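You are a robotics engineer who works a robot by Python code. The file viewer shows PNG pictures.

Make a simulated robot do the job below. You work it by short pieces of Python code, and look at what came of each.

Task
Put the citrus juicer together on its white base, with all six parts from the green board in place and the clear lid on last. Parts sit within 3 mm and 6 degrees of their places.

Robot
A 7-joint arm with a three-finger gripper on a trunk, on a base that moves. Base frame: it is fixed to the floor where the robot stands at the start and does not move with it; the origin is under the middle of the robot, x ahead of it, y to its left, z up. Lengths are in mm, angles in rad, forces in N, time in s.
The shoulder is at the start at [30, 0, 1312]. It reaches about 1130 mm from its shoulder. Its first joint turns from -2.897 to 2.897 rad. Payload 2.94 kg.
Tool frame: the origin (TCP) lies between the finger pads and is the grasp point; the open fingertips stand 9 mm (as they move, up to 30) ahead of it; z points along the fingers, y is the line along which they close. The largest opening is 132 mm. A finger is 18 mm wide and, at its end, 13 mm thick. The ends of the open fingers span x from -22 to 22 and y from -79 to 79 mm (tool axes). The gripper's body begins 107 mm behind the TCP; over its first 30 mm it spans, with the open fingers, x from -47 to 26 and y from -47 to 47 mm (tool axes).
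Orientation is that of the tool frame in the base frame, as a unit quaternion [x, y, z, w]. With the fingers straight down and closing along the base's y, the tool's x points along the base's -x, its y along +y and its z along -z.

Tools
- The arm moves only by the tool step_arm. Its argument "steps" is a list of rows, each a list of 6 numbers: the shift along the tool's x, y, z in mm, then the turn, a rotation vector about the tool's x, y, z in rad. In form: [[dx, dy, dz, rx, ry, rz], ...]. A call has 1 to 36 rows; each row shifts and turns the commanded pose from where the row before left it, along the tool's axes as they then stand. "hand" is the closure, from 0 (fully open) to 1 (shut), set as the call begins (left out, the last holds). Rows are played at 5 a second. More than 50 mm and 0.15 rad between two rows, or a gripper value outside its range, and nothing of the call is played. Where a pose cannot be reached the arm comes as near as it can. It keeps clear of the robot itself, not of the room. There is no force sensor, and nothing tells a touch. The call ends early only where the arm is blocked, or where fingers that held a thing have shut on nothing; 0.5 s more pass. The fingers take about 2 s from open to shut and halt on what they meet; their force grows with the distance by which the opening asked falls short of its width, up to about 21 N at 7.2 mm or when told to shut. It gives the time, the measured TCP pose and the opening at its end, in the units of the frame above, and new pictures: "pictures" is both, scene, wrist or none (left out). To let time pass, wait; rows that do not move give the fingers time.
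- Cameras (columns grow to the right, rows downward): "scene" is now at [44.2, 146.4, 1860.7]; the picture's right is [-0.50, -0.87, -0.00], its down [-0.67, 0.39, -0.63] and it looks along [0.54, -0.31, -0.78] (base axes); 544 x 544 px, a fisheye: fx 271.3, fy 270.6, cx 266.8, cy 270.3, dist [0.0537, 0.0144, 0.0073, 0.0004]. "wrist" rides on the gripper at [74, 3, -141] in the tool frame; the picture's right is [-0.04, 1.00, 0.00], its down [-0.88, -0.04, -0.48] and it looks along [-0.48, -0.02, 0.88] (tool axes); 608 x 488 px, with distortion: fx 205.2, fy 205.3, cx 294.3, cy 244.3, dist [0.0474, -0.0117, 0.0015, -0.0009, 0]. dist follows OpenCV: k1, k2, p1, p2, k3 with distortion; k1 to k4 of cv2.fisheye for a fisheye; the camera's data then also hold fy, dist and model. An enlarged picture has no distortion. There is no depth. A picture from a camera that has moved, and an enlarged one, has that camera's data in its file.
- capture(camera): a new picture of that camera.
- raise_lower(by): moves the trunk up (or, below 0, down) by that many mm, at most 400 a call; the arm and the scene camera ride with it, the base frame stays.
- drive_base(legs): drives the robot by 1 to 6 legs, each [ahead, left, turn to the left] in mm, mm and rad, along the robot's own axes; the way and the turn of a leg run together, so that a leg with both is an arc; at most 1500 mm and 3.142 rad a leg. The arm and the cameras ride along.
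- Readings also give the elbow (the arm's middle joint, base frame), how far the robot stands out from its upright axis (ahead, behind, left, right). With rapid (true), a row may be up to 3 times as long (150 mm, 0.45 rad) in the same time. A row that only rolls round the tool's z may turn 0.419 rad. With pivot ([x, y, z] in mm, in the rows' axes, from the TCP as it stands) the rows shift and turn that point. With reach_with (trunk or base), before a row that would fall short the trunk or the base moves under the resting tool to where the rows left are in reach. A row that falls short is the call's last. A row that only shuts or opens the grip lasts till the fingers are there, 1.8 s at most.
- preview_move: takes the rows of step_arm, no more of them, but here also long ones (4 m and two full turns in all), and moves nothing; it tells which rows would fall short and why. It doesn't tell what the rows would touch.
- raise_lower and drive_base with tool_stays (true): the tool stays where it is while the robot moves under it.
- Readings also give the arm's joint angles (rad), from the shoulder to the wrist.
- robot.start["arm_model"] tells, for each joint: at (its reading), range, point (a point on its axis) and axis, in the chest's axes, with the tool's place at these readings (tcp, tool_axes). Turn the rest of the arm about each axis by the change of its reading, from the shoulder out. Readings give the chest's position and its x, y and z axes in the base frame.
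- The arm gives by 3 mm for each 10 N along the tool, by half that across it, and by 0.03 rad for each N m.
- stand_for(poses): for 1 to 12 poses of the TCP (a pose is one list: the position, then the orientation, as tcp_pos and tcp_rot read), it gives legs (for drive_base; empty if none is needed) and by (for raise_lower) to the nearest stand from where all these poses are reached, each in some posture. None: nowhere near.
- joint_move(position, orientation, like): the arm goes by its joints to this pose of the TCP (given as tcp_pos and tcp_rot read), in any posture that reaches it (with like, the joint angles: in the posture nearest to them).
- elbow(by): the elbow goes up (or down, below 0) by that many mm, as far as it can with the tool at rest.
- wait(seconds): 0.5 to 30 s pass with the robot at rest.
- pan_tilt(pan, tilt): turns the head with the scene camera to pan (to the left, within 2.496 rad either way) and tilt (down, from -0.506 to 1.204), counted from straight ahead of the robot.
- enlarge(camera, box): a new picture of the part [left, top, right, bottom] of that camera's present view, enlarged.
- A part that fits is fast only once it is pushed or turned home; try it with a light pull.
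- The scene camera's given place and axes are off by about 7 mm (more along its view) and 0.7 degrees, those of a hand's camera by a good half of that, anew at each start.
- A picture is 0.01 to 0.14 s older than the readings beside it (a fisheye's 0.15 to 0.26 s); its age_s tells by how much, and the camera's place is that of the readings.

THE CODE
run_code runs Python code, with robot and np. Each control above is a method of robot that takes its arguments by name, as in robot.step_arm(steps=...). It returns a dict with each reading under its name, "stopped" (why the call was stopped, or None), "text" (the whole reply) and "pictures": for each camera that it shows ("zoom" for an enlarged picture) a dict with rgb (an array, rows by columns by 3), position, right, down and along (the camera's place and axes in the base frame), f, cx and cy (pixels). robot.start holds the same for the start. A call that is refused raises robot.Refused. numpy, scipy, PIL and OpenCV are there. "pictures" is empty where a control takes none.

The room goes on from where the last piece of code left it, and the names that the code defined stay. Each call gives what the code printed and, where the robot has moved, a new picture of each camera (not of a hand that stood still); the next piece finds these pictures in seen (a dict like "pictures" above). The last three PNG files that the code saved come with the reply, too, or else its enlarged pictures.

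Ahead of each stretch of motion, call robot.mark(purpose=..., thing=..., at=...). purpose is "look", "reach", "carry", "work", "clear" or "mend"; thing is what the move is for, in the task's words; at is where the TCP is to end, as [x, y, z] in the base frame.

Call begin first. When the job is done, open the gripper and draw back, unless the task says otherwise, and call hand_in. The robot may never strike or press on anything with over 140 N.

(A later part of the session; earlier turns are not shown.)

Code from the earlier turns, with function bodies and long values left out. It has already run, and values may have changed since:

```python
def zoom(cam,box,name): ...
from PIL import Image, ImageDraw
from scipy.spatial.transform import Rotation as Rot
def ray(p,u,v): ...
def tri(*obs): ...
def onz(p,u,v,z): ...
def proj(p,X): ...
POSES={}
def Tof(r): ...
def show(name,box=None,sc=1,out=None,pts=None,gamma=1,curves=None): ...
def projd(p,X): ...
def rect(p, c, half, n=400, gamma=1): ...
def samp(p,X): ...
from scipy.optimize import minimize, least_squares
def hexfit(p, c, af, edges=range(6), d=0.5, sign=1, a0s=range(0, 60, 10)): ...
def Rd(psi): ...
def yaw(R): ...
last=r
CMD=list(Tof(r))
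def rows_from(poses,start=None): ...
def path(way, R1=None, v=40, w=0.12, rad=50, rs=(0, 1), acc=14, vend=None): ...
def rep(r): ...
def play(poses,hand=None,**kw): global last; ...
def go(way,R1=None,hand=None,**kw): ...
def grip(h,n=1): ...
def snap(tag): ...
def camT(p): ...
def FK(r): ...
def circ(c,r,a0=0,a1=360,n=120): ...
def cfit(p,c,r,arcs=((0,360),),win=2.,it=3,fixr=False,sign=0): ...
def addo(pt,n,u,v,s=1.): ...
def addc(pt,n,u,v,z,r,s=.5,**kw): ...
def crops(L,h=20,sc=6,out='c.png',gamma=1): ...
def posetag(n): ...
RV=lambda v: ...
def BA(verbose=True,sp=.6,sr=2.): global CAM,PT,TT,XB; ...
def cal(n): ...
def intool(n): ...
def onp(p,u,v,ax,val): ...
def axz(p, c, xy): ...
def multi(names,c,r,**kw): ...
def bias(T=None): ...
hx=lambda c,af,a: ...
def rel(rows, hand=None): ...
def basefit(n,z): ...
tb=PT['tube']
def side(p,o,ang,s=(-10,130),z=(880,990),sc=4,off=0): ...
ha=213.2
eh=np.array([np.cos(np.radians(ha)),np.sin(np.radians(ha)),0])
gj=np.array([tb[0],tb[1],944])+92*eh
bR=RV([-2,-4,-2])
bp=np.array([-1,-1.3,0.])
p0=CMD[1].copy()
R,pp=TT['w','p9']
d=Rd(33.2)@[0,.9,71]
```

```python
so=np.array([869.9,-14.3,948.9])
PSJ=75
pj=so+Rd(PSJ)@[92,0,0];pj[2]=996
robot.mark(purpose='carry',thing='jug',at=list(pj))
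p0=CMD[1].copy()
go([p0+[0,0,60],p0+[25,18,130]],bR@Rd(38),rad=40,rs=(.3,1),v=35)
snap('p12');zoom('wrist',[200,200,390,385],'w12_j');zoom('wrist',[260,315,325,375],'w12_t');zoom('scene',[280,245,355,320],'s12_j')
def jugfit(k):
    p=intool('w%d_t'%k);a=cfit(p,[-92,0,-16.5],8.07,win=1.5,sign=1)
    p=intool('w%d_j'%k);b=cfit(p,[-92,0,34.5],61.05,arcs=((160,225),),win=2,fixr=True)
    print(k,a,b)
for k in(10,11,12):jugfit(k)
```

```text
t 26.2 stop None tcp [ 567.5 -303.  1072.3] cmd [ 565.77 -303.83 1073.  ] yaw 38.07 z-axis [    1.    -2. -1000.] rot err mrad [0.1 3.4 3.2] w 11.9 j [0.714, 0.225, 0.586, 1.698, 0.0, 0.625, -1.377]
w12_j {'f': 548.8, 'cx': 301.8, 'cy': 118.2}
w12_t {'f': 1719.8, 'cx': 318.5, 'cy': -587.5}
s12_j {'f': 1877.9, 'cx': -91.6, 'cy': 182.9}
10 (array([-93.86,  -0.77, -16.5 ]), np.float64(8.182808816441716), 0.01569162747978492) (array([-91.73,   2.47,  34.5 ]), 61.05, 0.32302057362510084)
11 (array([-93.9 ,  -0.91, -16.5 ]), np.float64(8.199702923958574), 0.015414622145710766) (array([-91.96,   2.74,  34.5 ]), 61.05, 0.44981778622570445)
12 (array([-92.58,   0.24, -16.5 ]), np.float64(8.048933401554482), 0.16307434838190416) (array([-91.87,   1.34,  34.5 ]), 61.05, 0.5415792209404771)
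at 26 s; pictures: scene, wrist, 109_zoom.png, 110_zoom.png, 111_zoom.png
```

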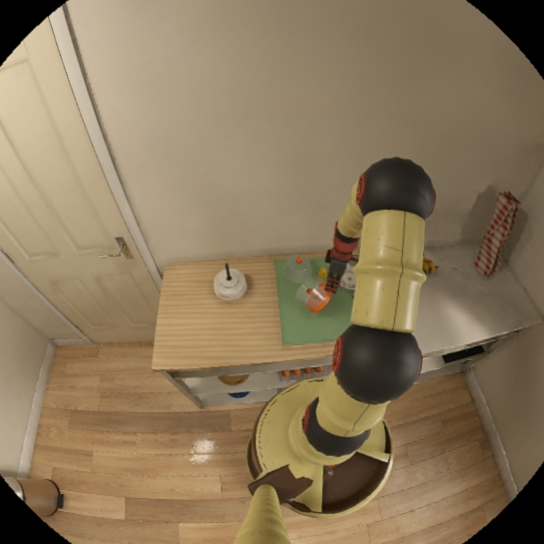

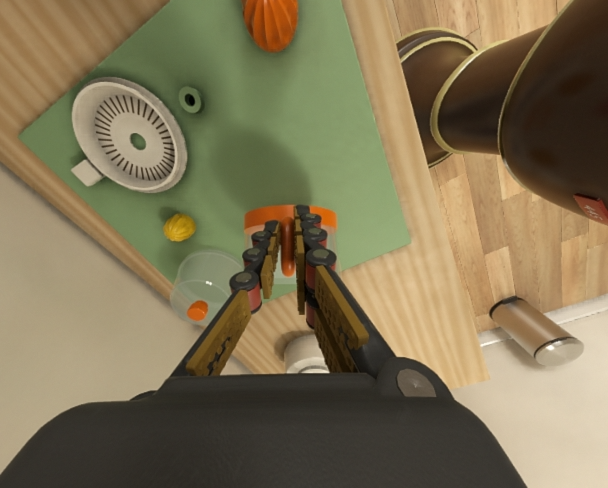

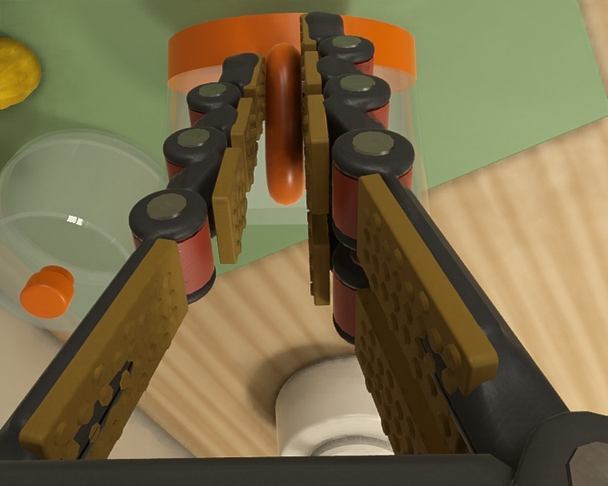

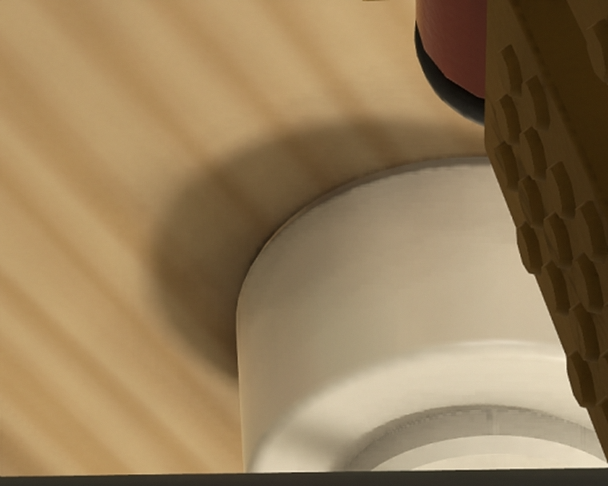

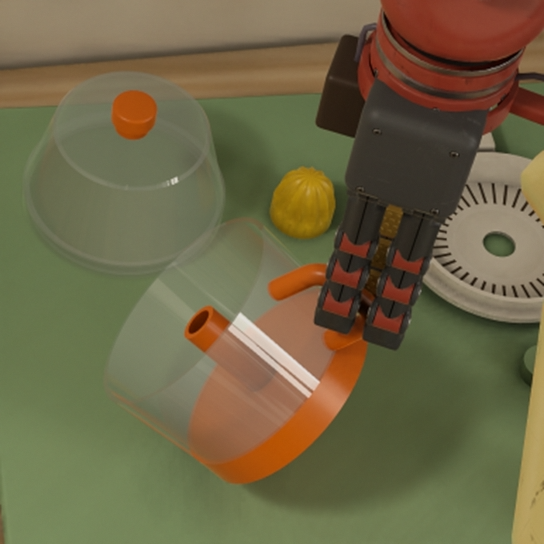

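```python
R,pp=Tof(last)
def totool(p,R,pp):
    q=dict(p)
    for k in('right','down','along'):q[k]=R.T@p[k]
    q['position']=R.T@(p['position']-pp);return q
ps=totool(cal('s12_j'),R,pp);pw=intool('w12_j')
A=onp(ps,199,320,1,0);B=onp(ps,277,291,1,0);print(A,B,np.linalg.norm(A-B))
def jugmodel():
    h=np.vstack([np.linspace([64,0,-2.5],[92,0,-2.5],8),np.linspace([100,0,-10],[100,0,-37],8),np.linspace([92,0,-44.5],[62,0,-45.5],8)])
    return [circ([0,0,0],8.05,n=30),circ([0,0,11.7],65),circ([0,0,-51.2],61.05),circ([0,0,-70.5],61.05),h]
def place(q):
    Q=Rot.from_euler('y',q[2],degrees=True).as_matrix()
    return [(c*[1,1,-1])@Q.T+[q[0],0,q[1]] for c in jugmodel()]
from scipy.spatial import cKDTree
def dist(cv,pts):
    dense=np.vstack([np.linspace(a,b,20) for a,b in zip(cv[:-1],cv[1:])]);return cKDTree(dense).query(pts)[0]
def fj(q):
    M=place(q)
    return np.r_[projd(ps,[q[0],0,q[1]])[0]-[199,320],dist(projd(ps,M[3]),[(245,483),(300,455),(345,408),(366,365)]),dist(projd(pw,M[3]),[(280,13),(200,23),(380,22)])]
s=least_squares(fj,[A[0],A[2],55]);print(s.x,s.fun);qj=s.x
M=place(qj)
show('s12_j',sc=1.6,curves=[projd(ps,c) for c in M]);show('w12_j',sc=1.4,curves=[projd(pw,c) for c in M])
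Wb=M[3]@R.T+pp;i=Wb[:,2].argmin();print('lowest',Wb[i],M[3][i],'rim lowest',(M[1]@R.T+pp)[:,2].min());print(M[4])
```

```text
[-83.18   0.    77.31] [-45.53   0.    29.49] 60.865506632463905
[-82.68  77.03  55.84] [ 0.9  -0.01  0.57  0.29  1.75  0.98  0.17  0.46  1.97]
lowest [ 612.77 -265.9   905.14] [-58.62   1.61 167.12] rim lowest 947.9841630466356
[[-44.67   0.    25.48]
 [-42.43   0.    22.17]
 [-40.18   0.    18.86]
 [-37.93   0.    15.55]
 [-35.69   0.    12.24]
 [-33.44   0.     8.93]
 [-31.2    0.     5.63]
 [-28.95   0.     2.32]
 [-18.25   0.    -0.09]
 [-15.06   0.     2.07]
 [-11.87   0.     4.24]
 [ -8.68   0.     6.41]
 [ -5.48   0.     8.57]
 [ -2.29   0.    10.74]
 [  0.9    0.    12.9 ]
 [  4.09   0.    15.07]
 [  5.8    0.    25.9 ]
 [  3.51   0.    29.53]
 [  1.23   0.    33.15]
 [ -1.06   0.    36.78]
 [ -3.35   0.    40.41]
 [ -5.64   0.    44.03]
 [ -7.93   0.    47.66]
 [-10.22   0.    51.29]]
at 26 s; pictures: v_s12_j.png, v_w12_j.png
```

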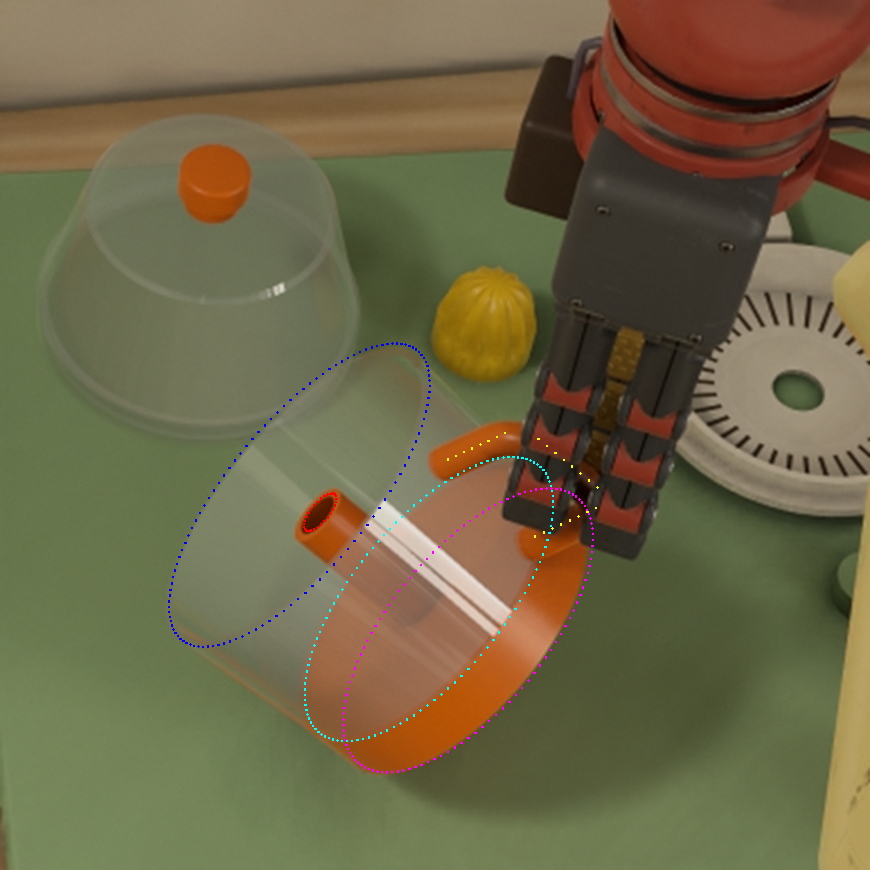

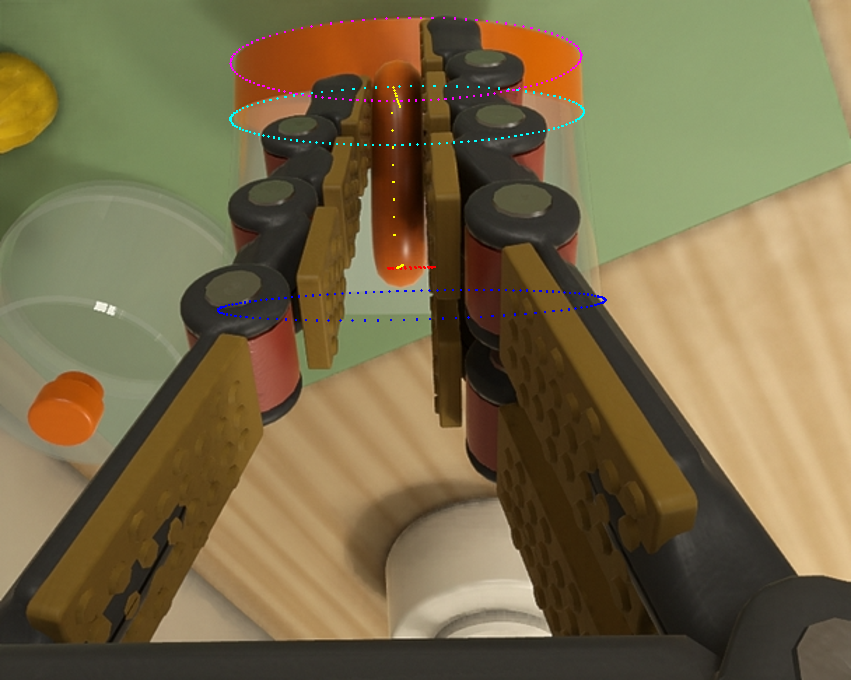

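```python
ex=Rd(38)[:,0]
p0=CMD[1].copy();p1=p0-10*ex+[0,0,-15]
P=[(CMD[0],p0+(p1-p0)*t) for t in(.35,.75,1)]
rad=158.1;a0=np.radians(67.7);a1=np.radians(12.0)
w=np.array([1,2,3,3,3,3,3,3,3,2,1.3,.7]);
for t in np.cumsum(w)/w.sum():
    a=a0+(a1-a0)*t;P.append((CMD[0],p1+ex*rad*(np.cos(a)-np.cos(a0))+np.array([0,0,1])*rad*(np.sin(a)-np.sin(a0))))
robot.mark(purpose='mend',thing='jug',at=list(P[-1][1]))
play(P)
snap('p13');zoom('wrist',[260,315,325,375],'w13_t');zoom('wrist',[200,200,390,385],'w13_j');zoom('scene',[285,265,365,345],'s13_j')
jugfit(13)
```

```text
t 29.5 stop None tcp [ 500.2 -356.1  946.8] cmd [ 499.06 -355.94  944.6 ] yaw 38.03 z-axis [    4.     1. -1000.] rot err mrad [3.3 0.2 2.5] w 11.9 j [0.88, 0.412, 0.696, 1.627, 0.01, 0.4, -1.552]
w13_t {'f': 1719.8, 'cx': 318.5, 'cy': -587.5}
w13_j {'f': 548.8, 'cx': 301.8, 'cy': 118.2}
s13_j {'f': 1715.1, 'cx': -115.4, 'cy': 38.0}
13 (array([-92.96,   0.13, -16.5 ]), np.float64(7.96240833718933), 0.10325604178109549) (array([-89.7 ,   1.48,  34.5 ]), 61.05, 0.0840111698759749)
at 30 s; pictures: scene, wrist, 116_zoom.png, 117_zoom.png, 118_zoom.png
```

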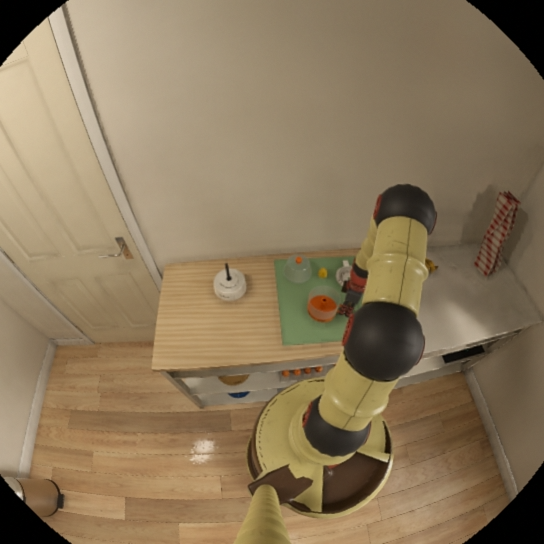

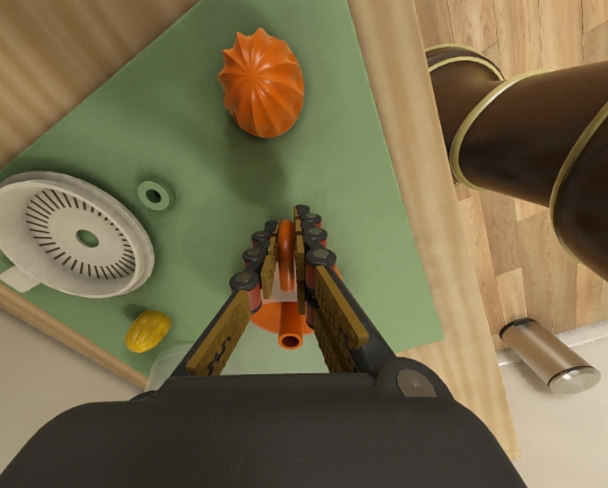

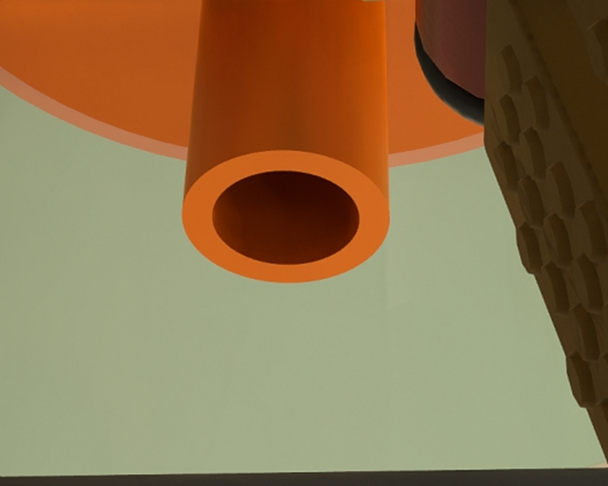

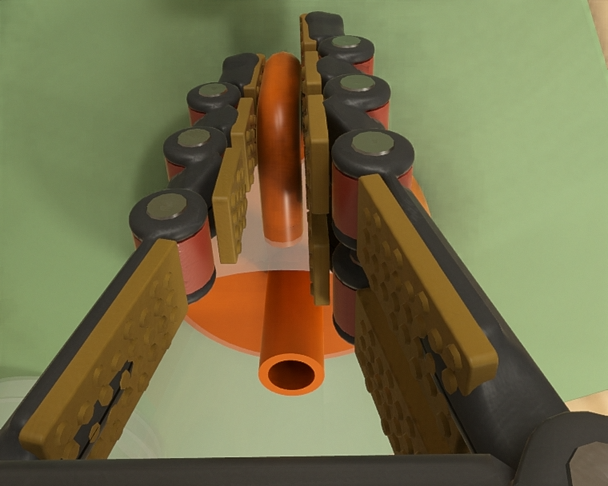

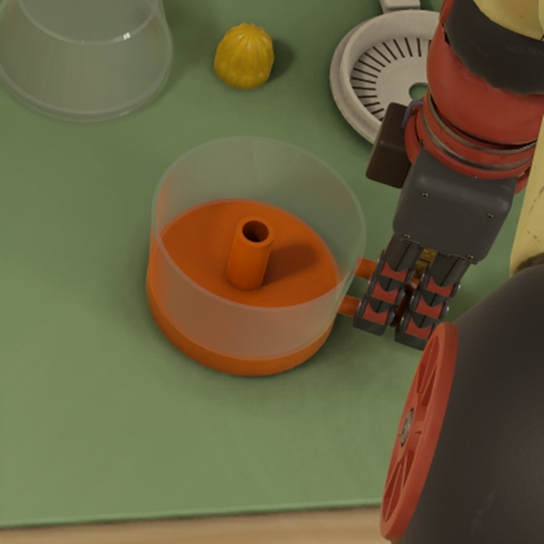

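```python
zoom('wrist',[200,20,325,145],'w13_o');zoom('wrist',[118,303,180,360],'w13_y');zoom('wrist',[0,160,180,305],'w13_st')
rel([[0,0,-2.5]])
grip(0.67)
gt=np.array([573.1,-299.2,961])
robot.mark(purpose='reach',thing='jug',at=list(gt))
bp=np.array([-1,-.3,0]);p0=CMD[1].copy()
go([p0+[0,0,90],gt+bp+[0,0,71],gt+bp+[0,0,45]],rad=[30,25],v=35)
snap('p14');zoom('wrist',[255,195,325,265],'w14_t');zoom('wrist',[195,145,385,325],'w14_j');zoom('scene',[285,255,365,335],'s14_j')
p=cal('w14_t');a=cfit(p,[573.1,-299.2,960.4],8.07,win=2,sign=1);print(a);R,pp=Tof(last);print(R.T@(a[0]-pp))
```

```text
w13_o {'f': 837.3, 'cx': 430.7, 'cy': 884.8}
w13_y {'f': 1788.6, 'cx': 1532.9, 'cy': -493.7}
w13_st {'f': 701.7, 'cx': 974.6, 'cy': 283.0}
t 30.1 stop None tcp [ 501.1 -354.8  943.8] cmd [ 499.06 -355.94  942.1 ] yaw 38.07 z-axis [    4.     1. -1000.] rot err mrad [3.3 0.2 3.2] w 11.9 j [0.878, 0.415, 0.698, 1.625, 0.005, 0.398, -1.545]
t 31.1 stop None tcp [ 501.  -355.5  944.3] cmd [ 499.06 -355.94  942.1 ] yaw 38.07 z-axis [    4.     1. -1000.] rot err mrad [3.3 0.2 3.2] w 43.2 j [0.878, 0.417, 0.698, 1.625, 0.007, 0.398, -1.548]
t 33.3 stop None tcp [ 573.2 -297.  1005.4] cmd [ 572.1 -299.5 1006. ] yaw 38.07 z-axis [   -1.    -3. -1000.] rot err mrad [-0.5  5.2  3.1] w 43.2 j [0.7, 0.326, 0.644, 1.653, -0.003, 0.511, -1.36]
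w14_t {'f': 1429.1, 'cx': 333.5, 'cy': 342.5}
w14_j {'f': 559.2, 'cx': 314.9, 'cy': 268.3}
s14_j {'f': 1727.4, 'cx': -116.2, 'cy': 104.5}
(array([ 572.78, -297.96,  960.4 ]), np.float64(9.917307363940274), 0.2323687519191635)
[ 0.8  -0.44 45.  ]
at 33 s; pictures: scene, wrist, 128_zoom.png, 129_zoom.png, 130_zoom.png
```

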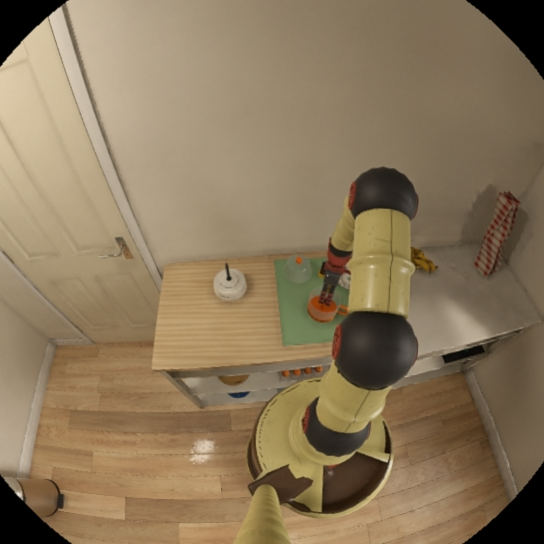

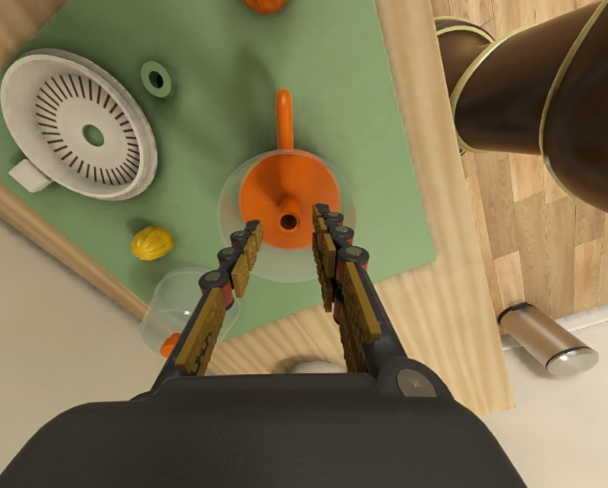

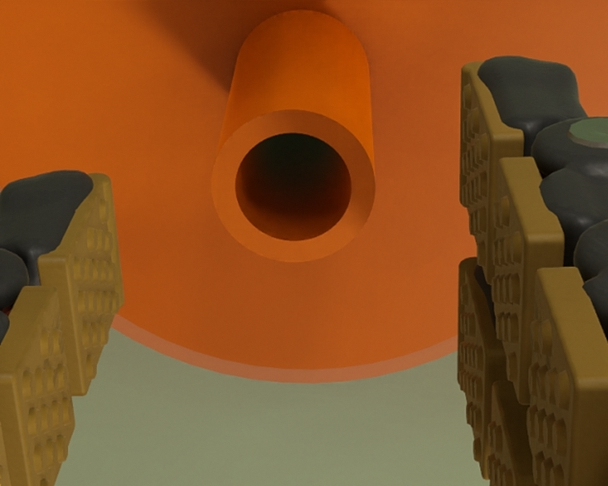

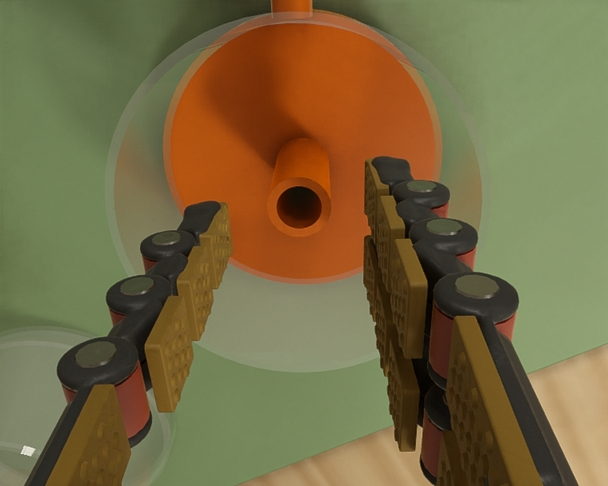

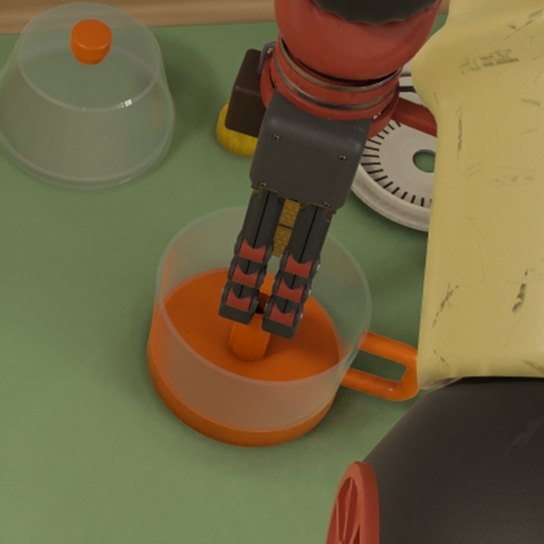

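```python
p=cal('w14_t');a=cfit(p,onz(p,293.5,187,960.4),8.07,win=.8,sign=1);print(a);R,pp=Tof(last);tl=R.T@(a[0]-pp);print(tl)
p=cal('w14_j');print(cfit(p,[*a[0][:2],972.1],65,arcs=((-20,70),(110,200),(230,330)),win=1), cfit(p,[*a[0][:2],909.2],61,arcs=((0,70),(120,170),(260,330)),win=1))
p=cal('s14_j');print(cfit(p,[*a[0][:2],909.2],61,arcs=((30,300),),win=2))
```

```text
(array([ 573.1 , -295.98,  960.4 ]), np.float64(8.10385195933377), 0.001974923753537361)
[-0.67  0.92 45.  ]
(array([ 573.12, -296.13,  972.1 ]), np.float64(64.64330508531167), 0.08366101449832541) (array([ 572.93, -296.19,  909.2 ]), np.float64(60.74467006961995), 0.010210221411469433)
(array([ 574.22, -296.51,  909.2 ]), np.float64(61.120657490784915), 0.16469856495935176)
at 33 s; pictures: none, as the robot has not moved
```

```python
go([CMD[1]+Rd(38)@[-.9,.55,45]],v=20)
grip(1.0)
snap('p15');zoom('wrist',[255,205,325,275],'w15_t');zoom('wrist',[180,140,400,360],'w15_j');zoom('scene',[285,255,365,335],'s15_j')
def jugfit(k,z=0.5):
    p=intool('w%d_t'%k);a=cfit(p,[0,.4,z],8.07,win=1.2,sign=1)
    p=intool('w%d_j'%k);b=cfit(p,[0,0,z+51.2],61.05,arcs=((-20,20),(50,100),(-100,-50)),win=1.5);c=cfit(p,[0,0,z-11.7],65,arcs=((40,125),(-125,-40),(165,195)),win=1.2)
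    print(k,a,b,c)
    show('w%d_j'%k,sc=1.5,curves=[projd(p,circ(*x[:2])) for x in(a,b,c)])
jugfit(15)
```

```text
t 34.7 stop None tcp [ 574.9 -297.6  960.8] cmd [ 572.47 -298.51  961.  ] yaw 38.07 z-axis [   -1.    -3. -1000.] rot err mrad [-0.5  5.2  3.1] w 43.2 j [0.698, 0.403, 0.677, 1.614, -0.002, 0.442, -1.358]
t 35.6 stop None tcp [ 574.5 -297.4  961.2] cmd [ 572.47 -298.51  961.  ] yaw 38.07 z-axis [   -2.    -1. -1000.] rot err mrad [1.3 5.9 3.2] w 22.1 j [0.698, 0.403, 0.675, 1.614, -0.002, 0.445, -1.36]
w15_t {'f': 1429.1, 'cx': 333.5, 'cy': 273.0}
w15_j {'f': 459.5, 'cx': 312.9, 'cy': 231.3}
s15_j {'f': 1727.4, 'cx': -116.2, 'cy': 104.5}
15 (array([-0.25,  1.32,  0.5 ]), np.float64(8.123598706329881), 0.010762190427390905) (array([-0.19,  1.19, 51.7 ]), np.float64(60.93069108925376), 0.005286543047173353) (array([ -0.29,   1.23, -11.2 ]), np.float64(64.93112741064942), 0.07488381771194952)
at 36 s; pictures: scene, wrist, v_w15_j.png
```

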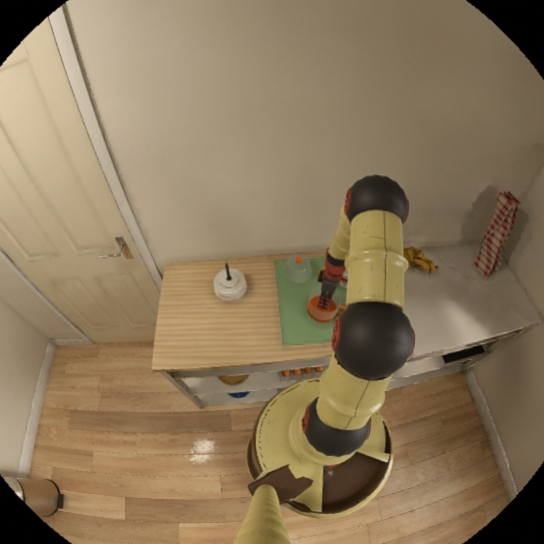

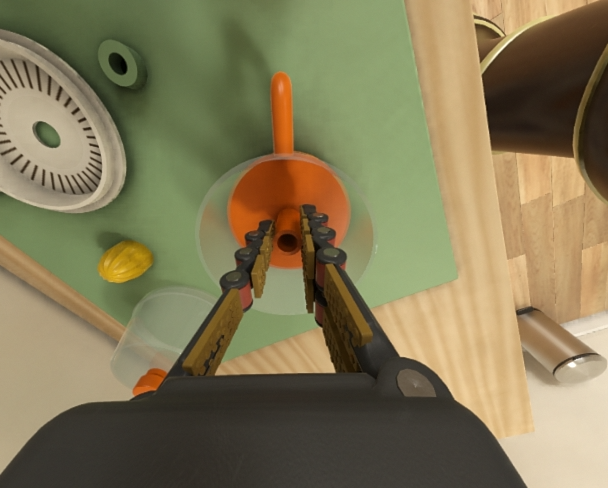

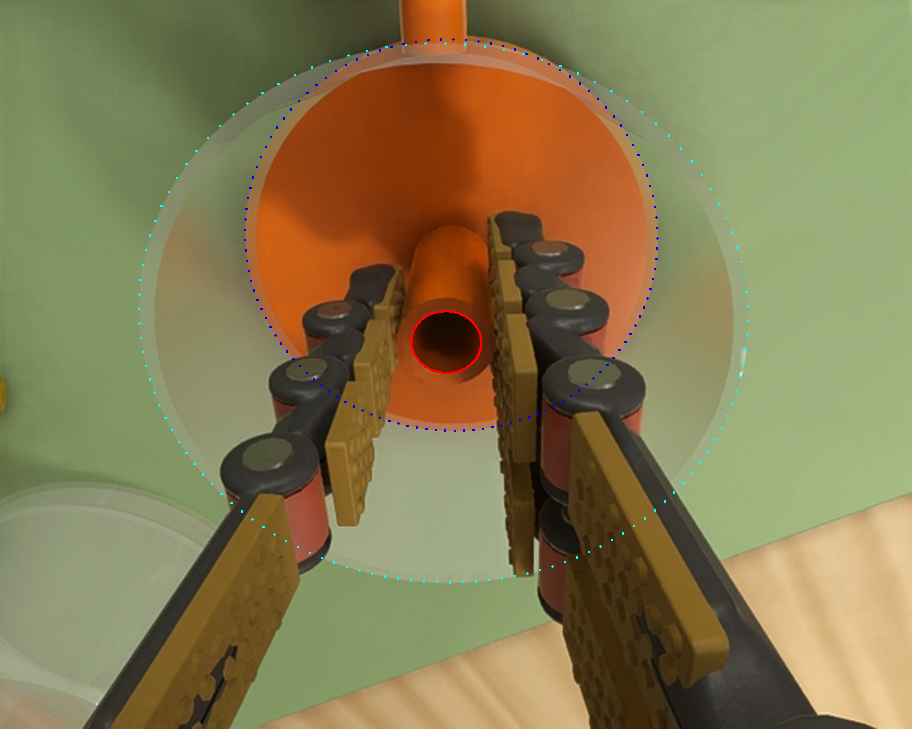

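```python
zoom('wrist',[92,232,162,292],'w15_y')
robot.mark(purpose='carry',thing='jug',at=[870,-14,1011])
bR=RV([-1,-4,-2])
p0=CMD[1].copy()
go([p0+[0,0,120],[720,-160,1145],[871.2,-16.6,1145],[871.2,-16.6,1130]],bR@Rd(73.6),rad=[70,60,12],rs=(.12,.95),v=42)
snap('p16');zoom('wrist',[255,205,325,275],'w16_t');zoom('wrist',[180,140,400,360],'w16_j');zoom('scene',[190,225,270,305],'s16_j')
jugfit(16);show('s16_j',sc=1.5)
```

```text
w15_y {'f': 1698.1, 'cx': 1648.0, 'cy': 101.0}
t 39.8 stop None tcp [ 873.2  -14.1 1129. ] cmd [ 871.2  -16.6 1130. ] yaw 73.58 z-axis [   -1.    -6. -1000.] rot err mrad [-4.6  4.8  1.6] w 22.1 j [0.079, 0.581, 0.37, 1.199, -0.007, 0.986, -1.356]
w16_t {'f': 1429.1, 'cx': 333.5, 'cy': 273.0}
w16_j {'f': 459.5, 'cx': 312.9, 'cy': 231.3}
s16_j {'f': 1786.2, 'cx': 522.1, 'cy': 308.0}
16 (array([-0.28,  1.34,  0.5 ]), np.float64(8.115676714504872), 0.008909175250614076) (array([-0.52,  1.21, 51.7 ]), np.float64(60.93135771758595), 0.09920211290326009) (array([ -0.35,   1.3 , -11.2 ]), np.float64(64.93035753618375), 0.06430465163226273)
at 40 s; pictures: scene, wrist, v_w16_j.png, v_s16_j.png
```

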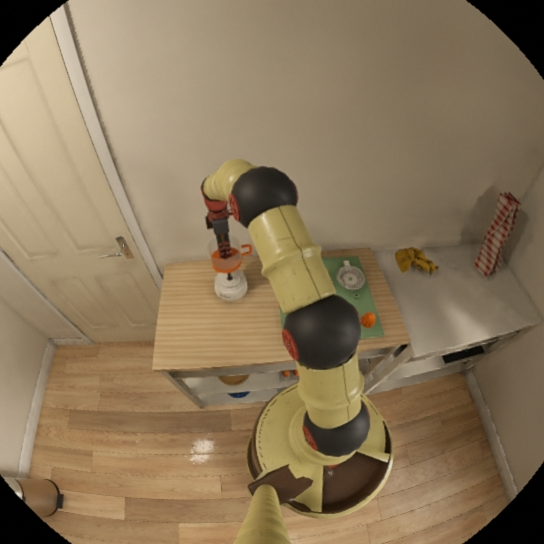

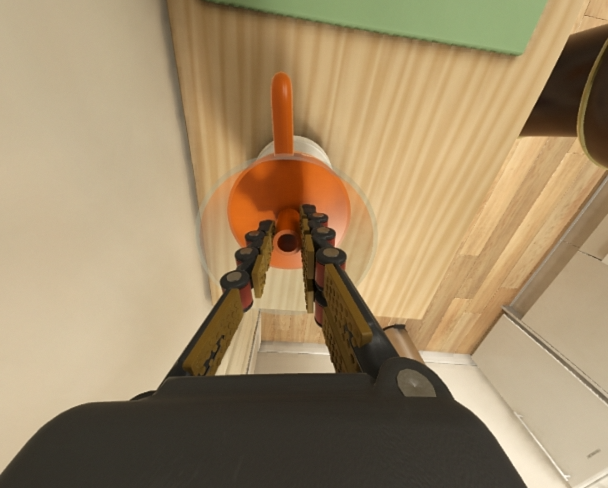

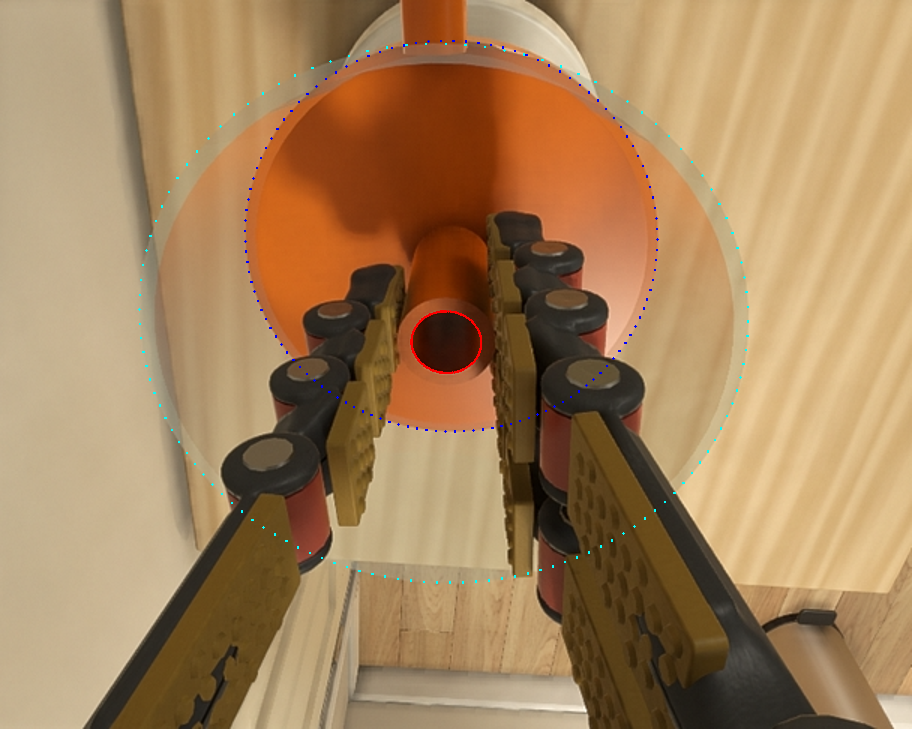

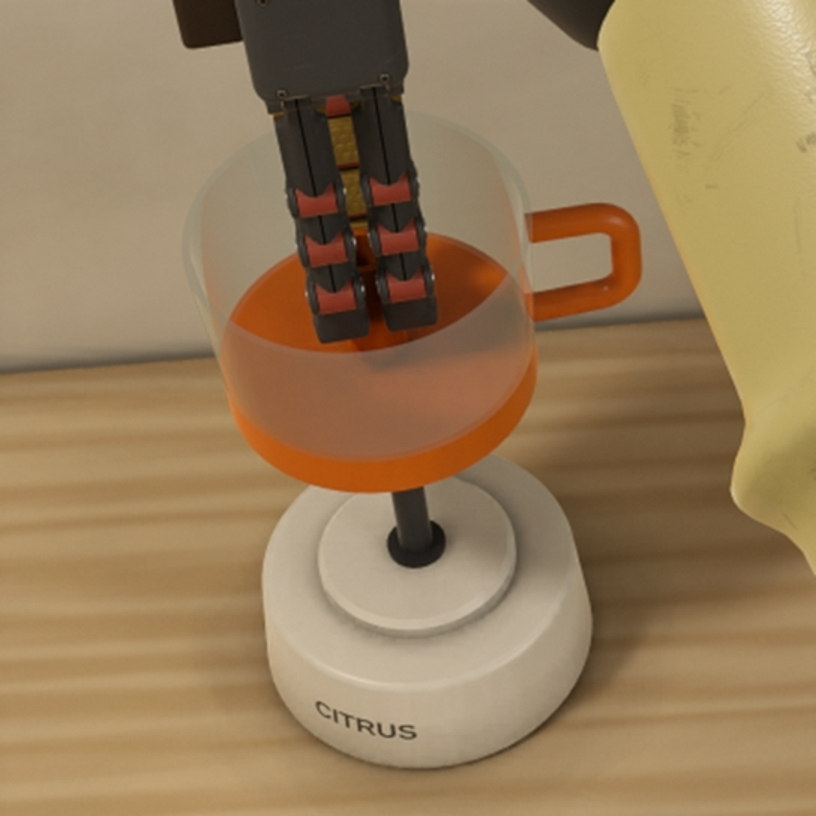

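```python
zoom('wrist',[245,120,345,200],'w16_b')
# base outline from the earlier clear view
p=cal('w5_b');so5=cfit(p,[869.4,-14.6,948.9],38.95,arcs=((130,370),),win=1)[0];print(so5)
def prof(p,c,z,angs,r0=50,r1=80):
    t=np.arange(r0,r1,.1);a=np.radians(angs);N=np.c_[np.cos(a),np.sin(a),0*a]
    V=samp(p,(np.array([c[0],c[1],z])+N[:,None]*t[None,:,None]).reshape(-1,3)).reshape(len(a),len(t),3);return V.astype(np.uint8)
A_=np.arange(180,330,.25)
Image.fromarray(np.hstack([prof(cal('w5_b'),so5,888,A_),prof(cal('w16_b'),so5,888,A_),prof(cal('w5_b'),so5,941,A_,40,70),prof(cal('w16_b'),so5,941,A_,40,70)])).save('r.png')
p=cal('s16_j');cb=cfit(p,so,38.95,arcs=((60,290),),win=1.5);cj=cfit(p,[872,-13.6,1129.5-51.7],61.05,arcs=((80,250),),win=2,fixr=True);cj2=cfit(p,[872,-13.6,1129.5-71],61.05,arcs=((80,250),),win=2);print(cb,cj,cj2)
show('s16_j',(120,130,420,450),3,curves=[projd(p,circ(*x[:2])) for x in(cb,cj,cj2)])
p=cal('s9_base');cb9=cfit(p,so,38.95,arcs=((60,290),),win=1.5);print(cb9,onz(p,251,208,1045.3),cfit(p,so+[0,0,1.5],12.9,arcs=((60,290),),win=1.5))
show('w16_b')
```

```text
w16_b {'f': 1253.2, 'cx': 299.3, 'cy': 752.3}
[869.47 -14.77 948.9 ]
(array([872.09, -14.37, 948.9 ]), np.float64(40.33716579260036), 0.4357750722474023) (array([ 873.12,  -13.89, 1077.8 ]), 61.05, 0.1373049183352677) (array([ 872.97,  -13.93, 1058.5 ]), np.float64(60.64282468804128), 0.006390594322738252)
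(array([870.09, -14.3 , 948.9 ]), np.float64(38.96905844886529), 0.13943251906027854) [ 869.48  -14.48 1045.3 ] (array([869.07, -14.56, 950.4 ]), np.float64(12.532529332336138), 0.1408816400965236)
at 40 s; pictures: r.png, v_s16_j.png, v_w16_b.png
```

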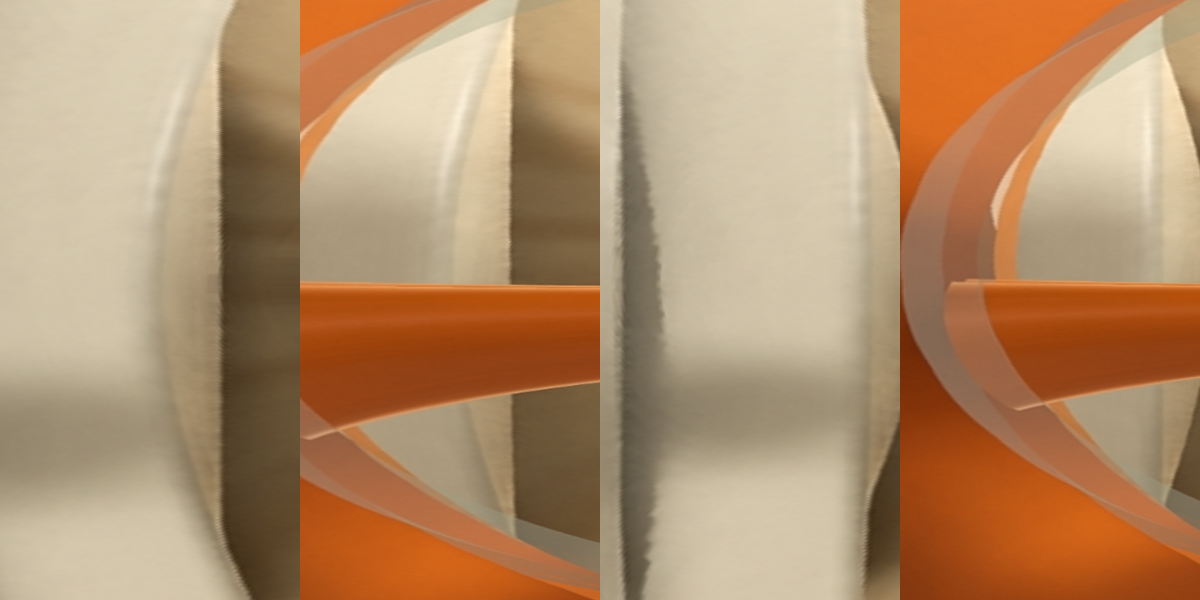

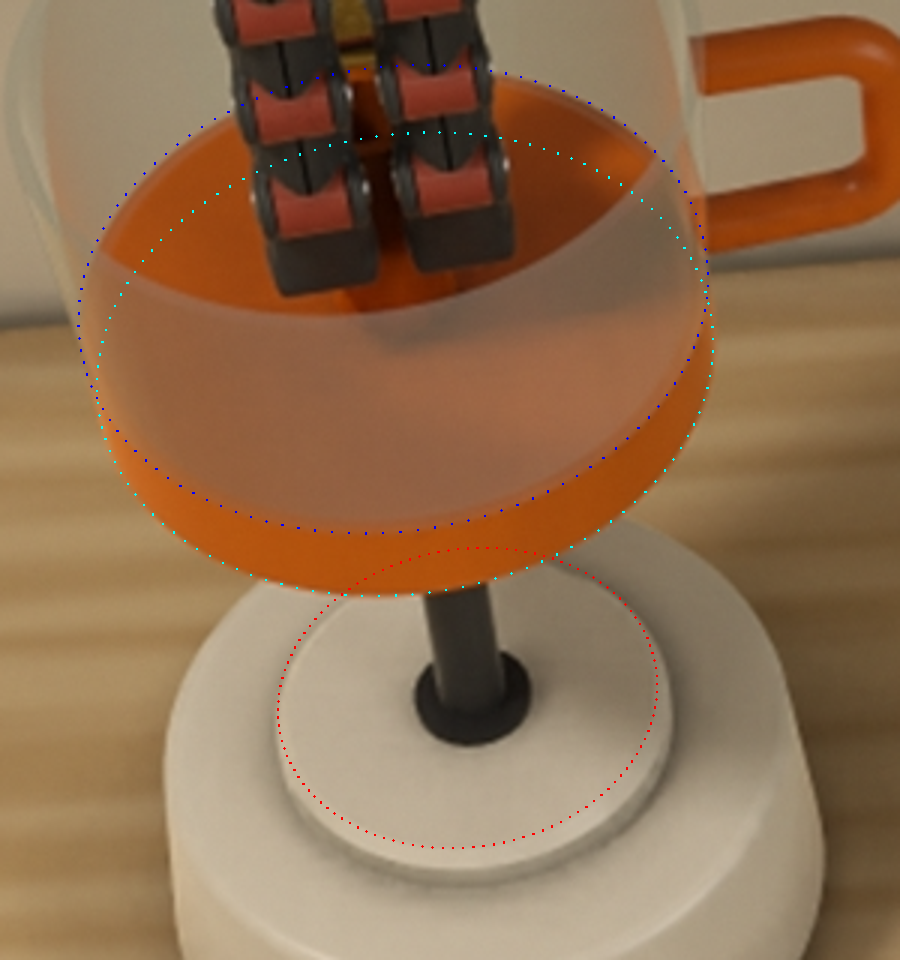

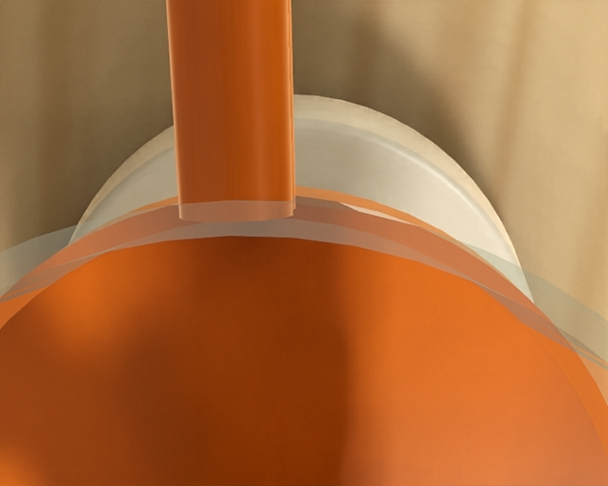

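```python
for n in('s9_base','s16_j'):
    p=cal(n);print(n,cfit(p,[868.5,-15,950.4],12.6,arcs=((60,290),),win=1.8,sign=1),cfit(p,[869,-15,888],72,arcs=((100,240),),win=2,fixr=True))
for n in('w5_b','w16_b'):
    p=cal(n);print(n,cfit(p,[*so5[:2],888],72,arcs=((200,248),(280,308)),win=1.5,fixr=True,sign=-1))
R,pp=Tof(last);print(pp+R@[-.55,1.2,62])
Rf,pf=FK(last);print(pf-pp,[FK(POSES[k])[1]-Tof(POSES[k])[1] for k in('p5','p6','p7','p8')])
print([POSES[k]['chest axes'][2] for k in('p5','p6','p7','p8','p9','p16')])
```

```text
s9_base (array([869.06, -14.56, 950.4 ]), np.float64(12.528945336744348), 0.14277094971833648) (array([869.21, -14.07, 888.  ]), 72, 0.16008830904996785)
s16_j (array([869.35, -14.58, 950.4 ]), np.float64(12.452380059859406), 0.15424053574114716) (array([869.61, -14.17, 888.  ]), 72, 0.1693203045632572)
w5_b (array([869.57, -14.8 , 888.  ]), 72, 0.0023838344906295106)
w16_b (array([869.92, -13.74, 888.  ]), 72, 0.05625731996475736)
[ 872.15  -13.58 1067.  ]
[-2.18 -0.61  2.89] [array([-1.94,  0.3 ,  2.83]), array([-1.96,  1.28,  2.33]), array([-2.7 ,  0.71,  2.09]), array([-1.34,  0.97, -0.08])]
[[0.0062, 0.0003, 1.0], [0.0063, 0.0004, 1.0], [0.0063, 0.0005, 1.0], [0.0057, 0.0004, 1.0], [0.0036, -0.002, 1.0], [0.0062, 0.0003, 1.0]]
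at 40 s; pictures: none, as the robot has not moved
```

```python
rel([[-2.7,-.5,-6],[0,0,-10],[0,0,-8],[0,0,-7],[0,0,-6],[0,0,-5],[0,0,-4]])
snap('p17');zoom('wrist',[255,205,325,275],'w17_t');zoom('wrist',[180,140,400,360],'w17_j');zoom('scene',[190,225,270,305],'s17_j')
jugfit(17);show('s17_j',sc=1.5)
```

```text
t 41.8 stop None tcp [ 870.8  -15.4 1082.5] cmd [ 868.5  -17.1 1084. ] yaw 73.58 z-axis [   -1.    -6. -1000.] rot err mrad [-4.6  4.8  1.6] w 22.1 j [0.079, 0.62, 0.405, 1.204, -0.009, 0.909, -1.354]
w17_t {'f': 1429.1, 'cx': 333.5, 'cy': 273.0}
w17_j {'f': 459.5, 'cx': 312.9, 'cy': 231.3}
s17_j {'f': 1786.2, 'cx': 522.1, 'cy': 308.0}
17 (array([-0.27,  1.35,  0.5 ]), np.float64(8.117842113316502), 0.0048910640786106185) (array([-0.54,  1.21, 51.7 ]), np.float64(60.951967986280195), 0.10617585237698535) (array([ -0.33,   1.26, -11.2 ]), np.float64(64.95392693573764), 0.07324491754517481)
at 42 s; pictures: scene, wrist, v_w17_j.png, v_s17_j.png
```

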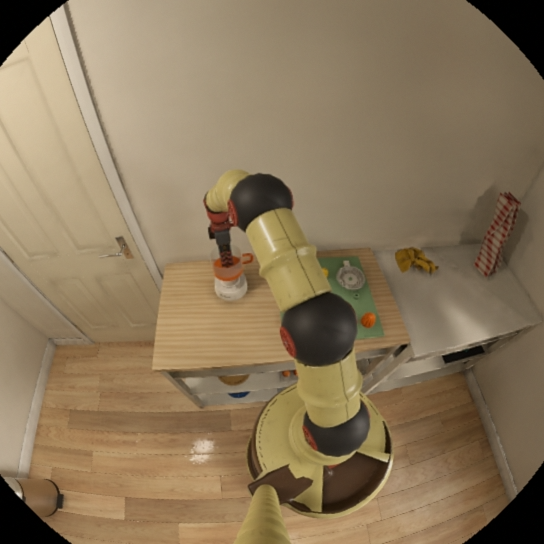

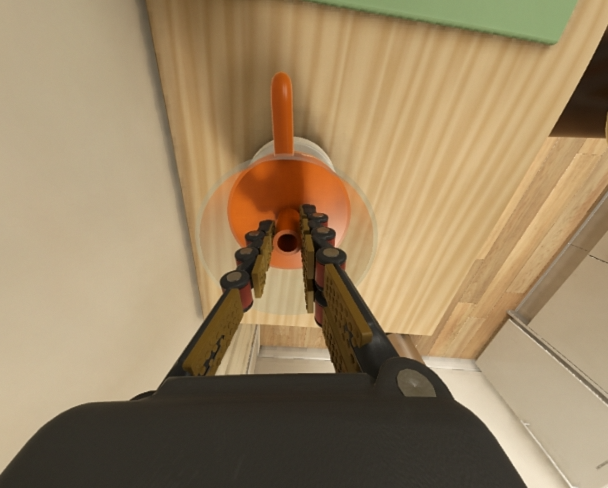

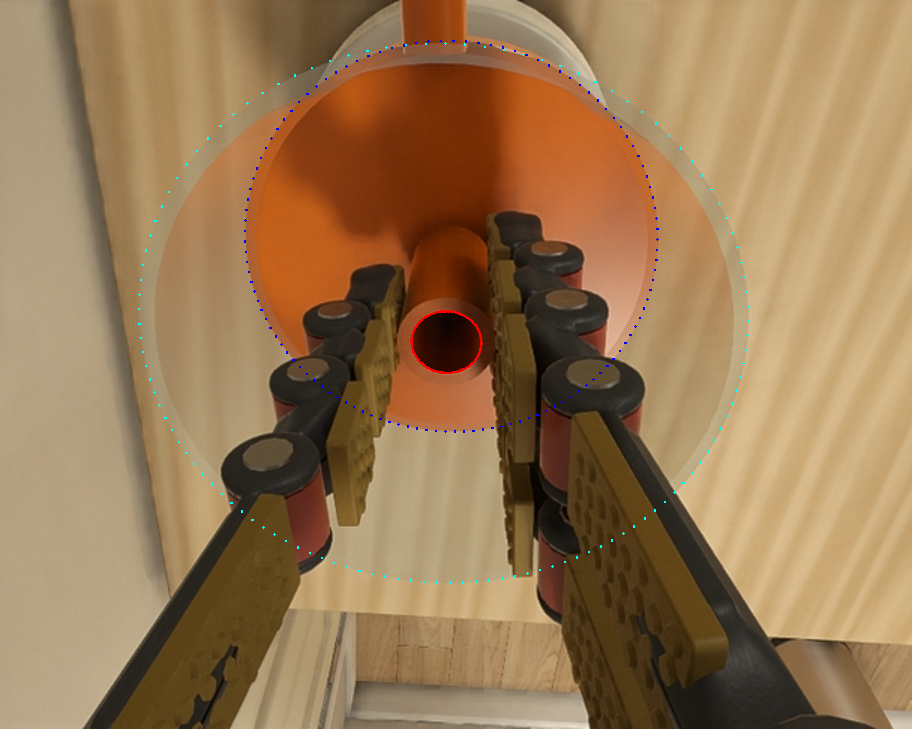

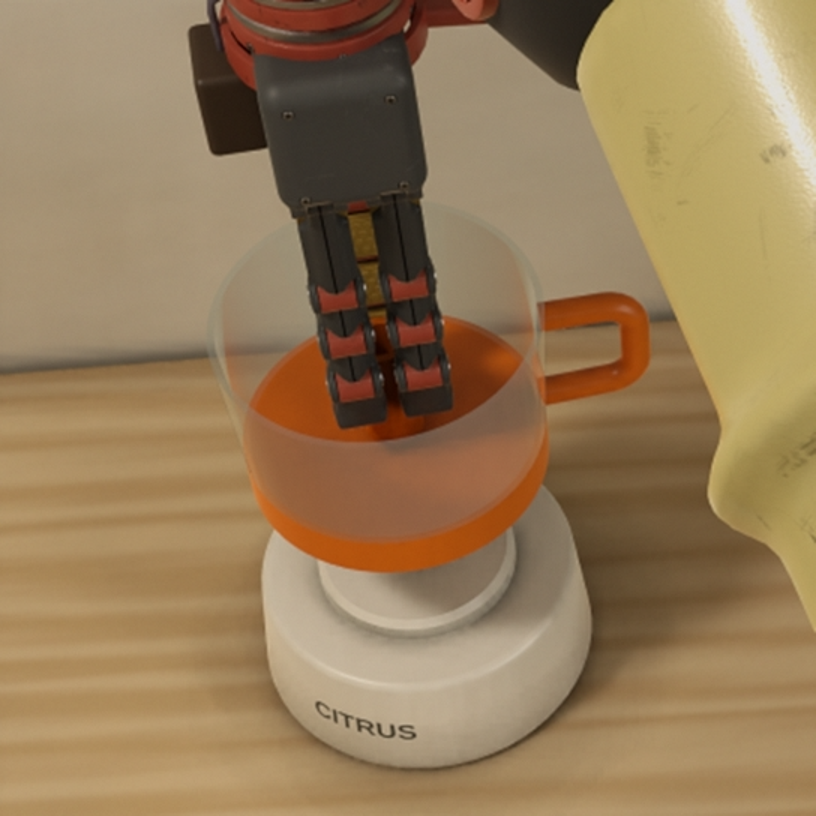

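```python
rel([[0,.1,-8],[0,.1,-14],[0,.1,-16],[0,0,-14],[0,0,-8],[0,0,-6],[0,0,-5],[0,0,-4]])
snap('p18');zoom('wrist',[255,215,325,290],'w18_t');zoom('wrist',[180,140,400,360],'w18_j');zoom('scene',[195,240,265,310],'s18_j')
jugfit(18);show('s18_j',sc=1.5);show('w18_t',gamma=.7)
```

```text
t 43.7 stop None tcp [ 872.3  -15.1 1009.9] cmd [ 868.5  -16.8 1009. ] yaw 73.58 z-axis [   -1.    -6. -1000.] rot err mrad [-4.6  4.8  1.6] w 22.1 j [0.079, 0.707, 0.442, 1.176, -0.009, 0.812, -1.354]
w18_t {'f': 1333.0, 'cx': 331.5, 'cy': 190.3}
w18_j {'f': 459.5, 'cx': 312.9, 'cy': 231.3}
s18_j {'f': 2029.4, 'cx': 554.3, 'cy': 235.2}
18 (array([-0.13,  1.29,  0.5 ]), np.float64(8.035520949205269), 0.08682590127232404) (array([-0.66,  1.2 , 51.7 ]), np.float64(60.972553657791984), 0.12412150624657414) (array([ -0.32,   1.27, -11.2 ]), np.float64(64.96506382254489), 0.07339153103206542)
at 44 s; pictures: scene, wrist, v_w18_j.png, v_s18_j.png, v_w18_t.png
```

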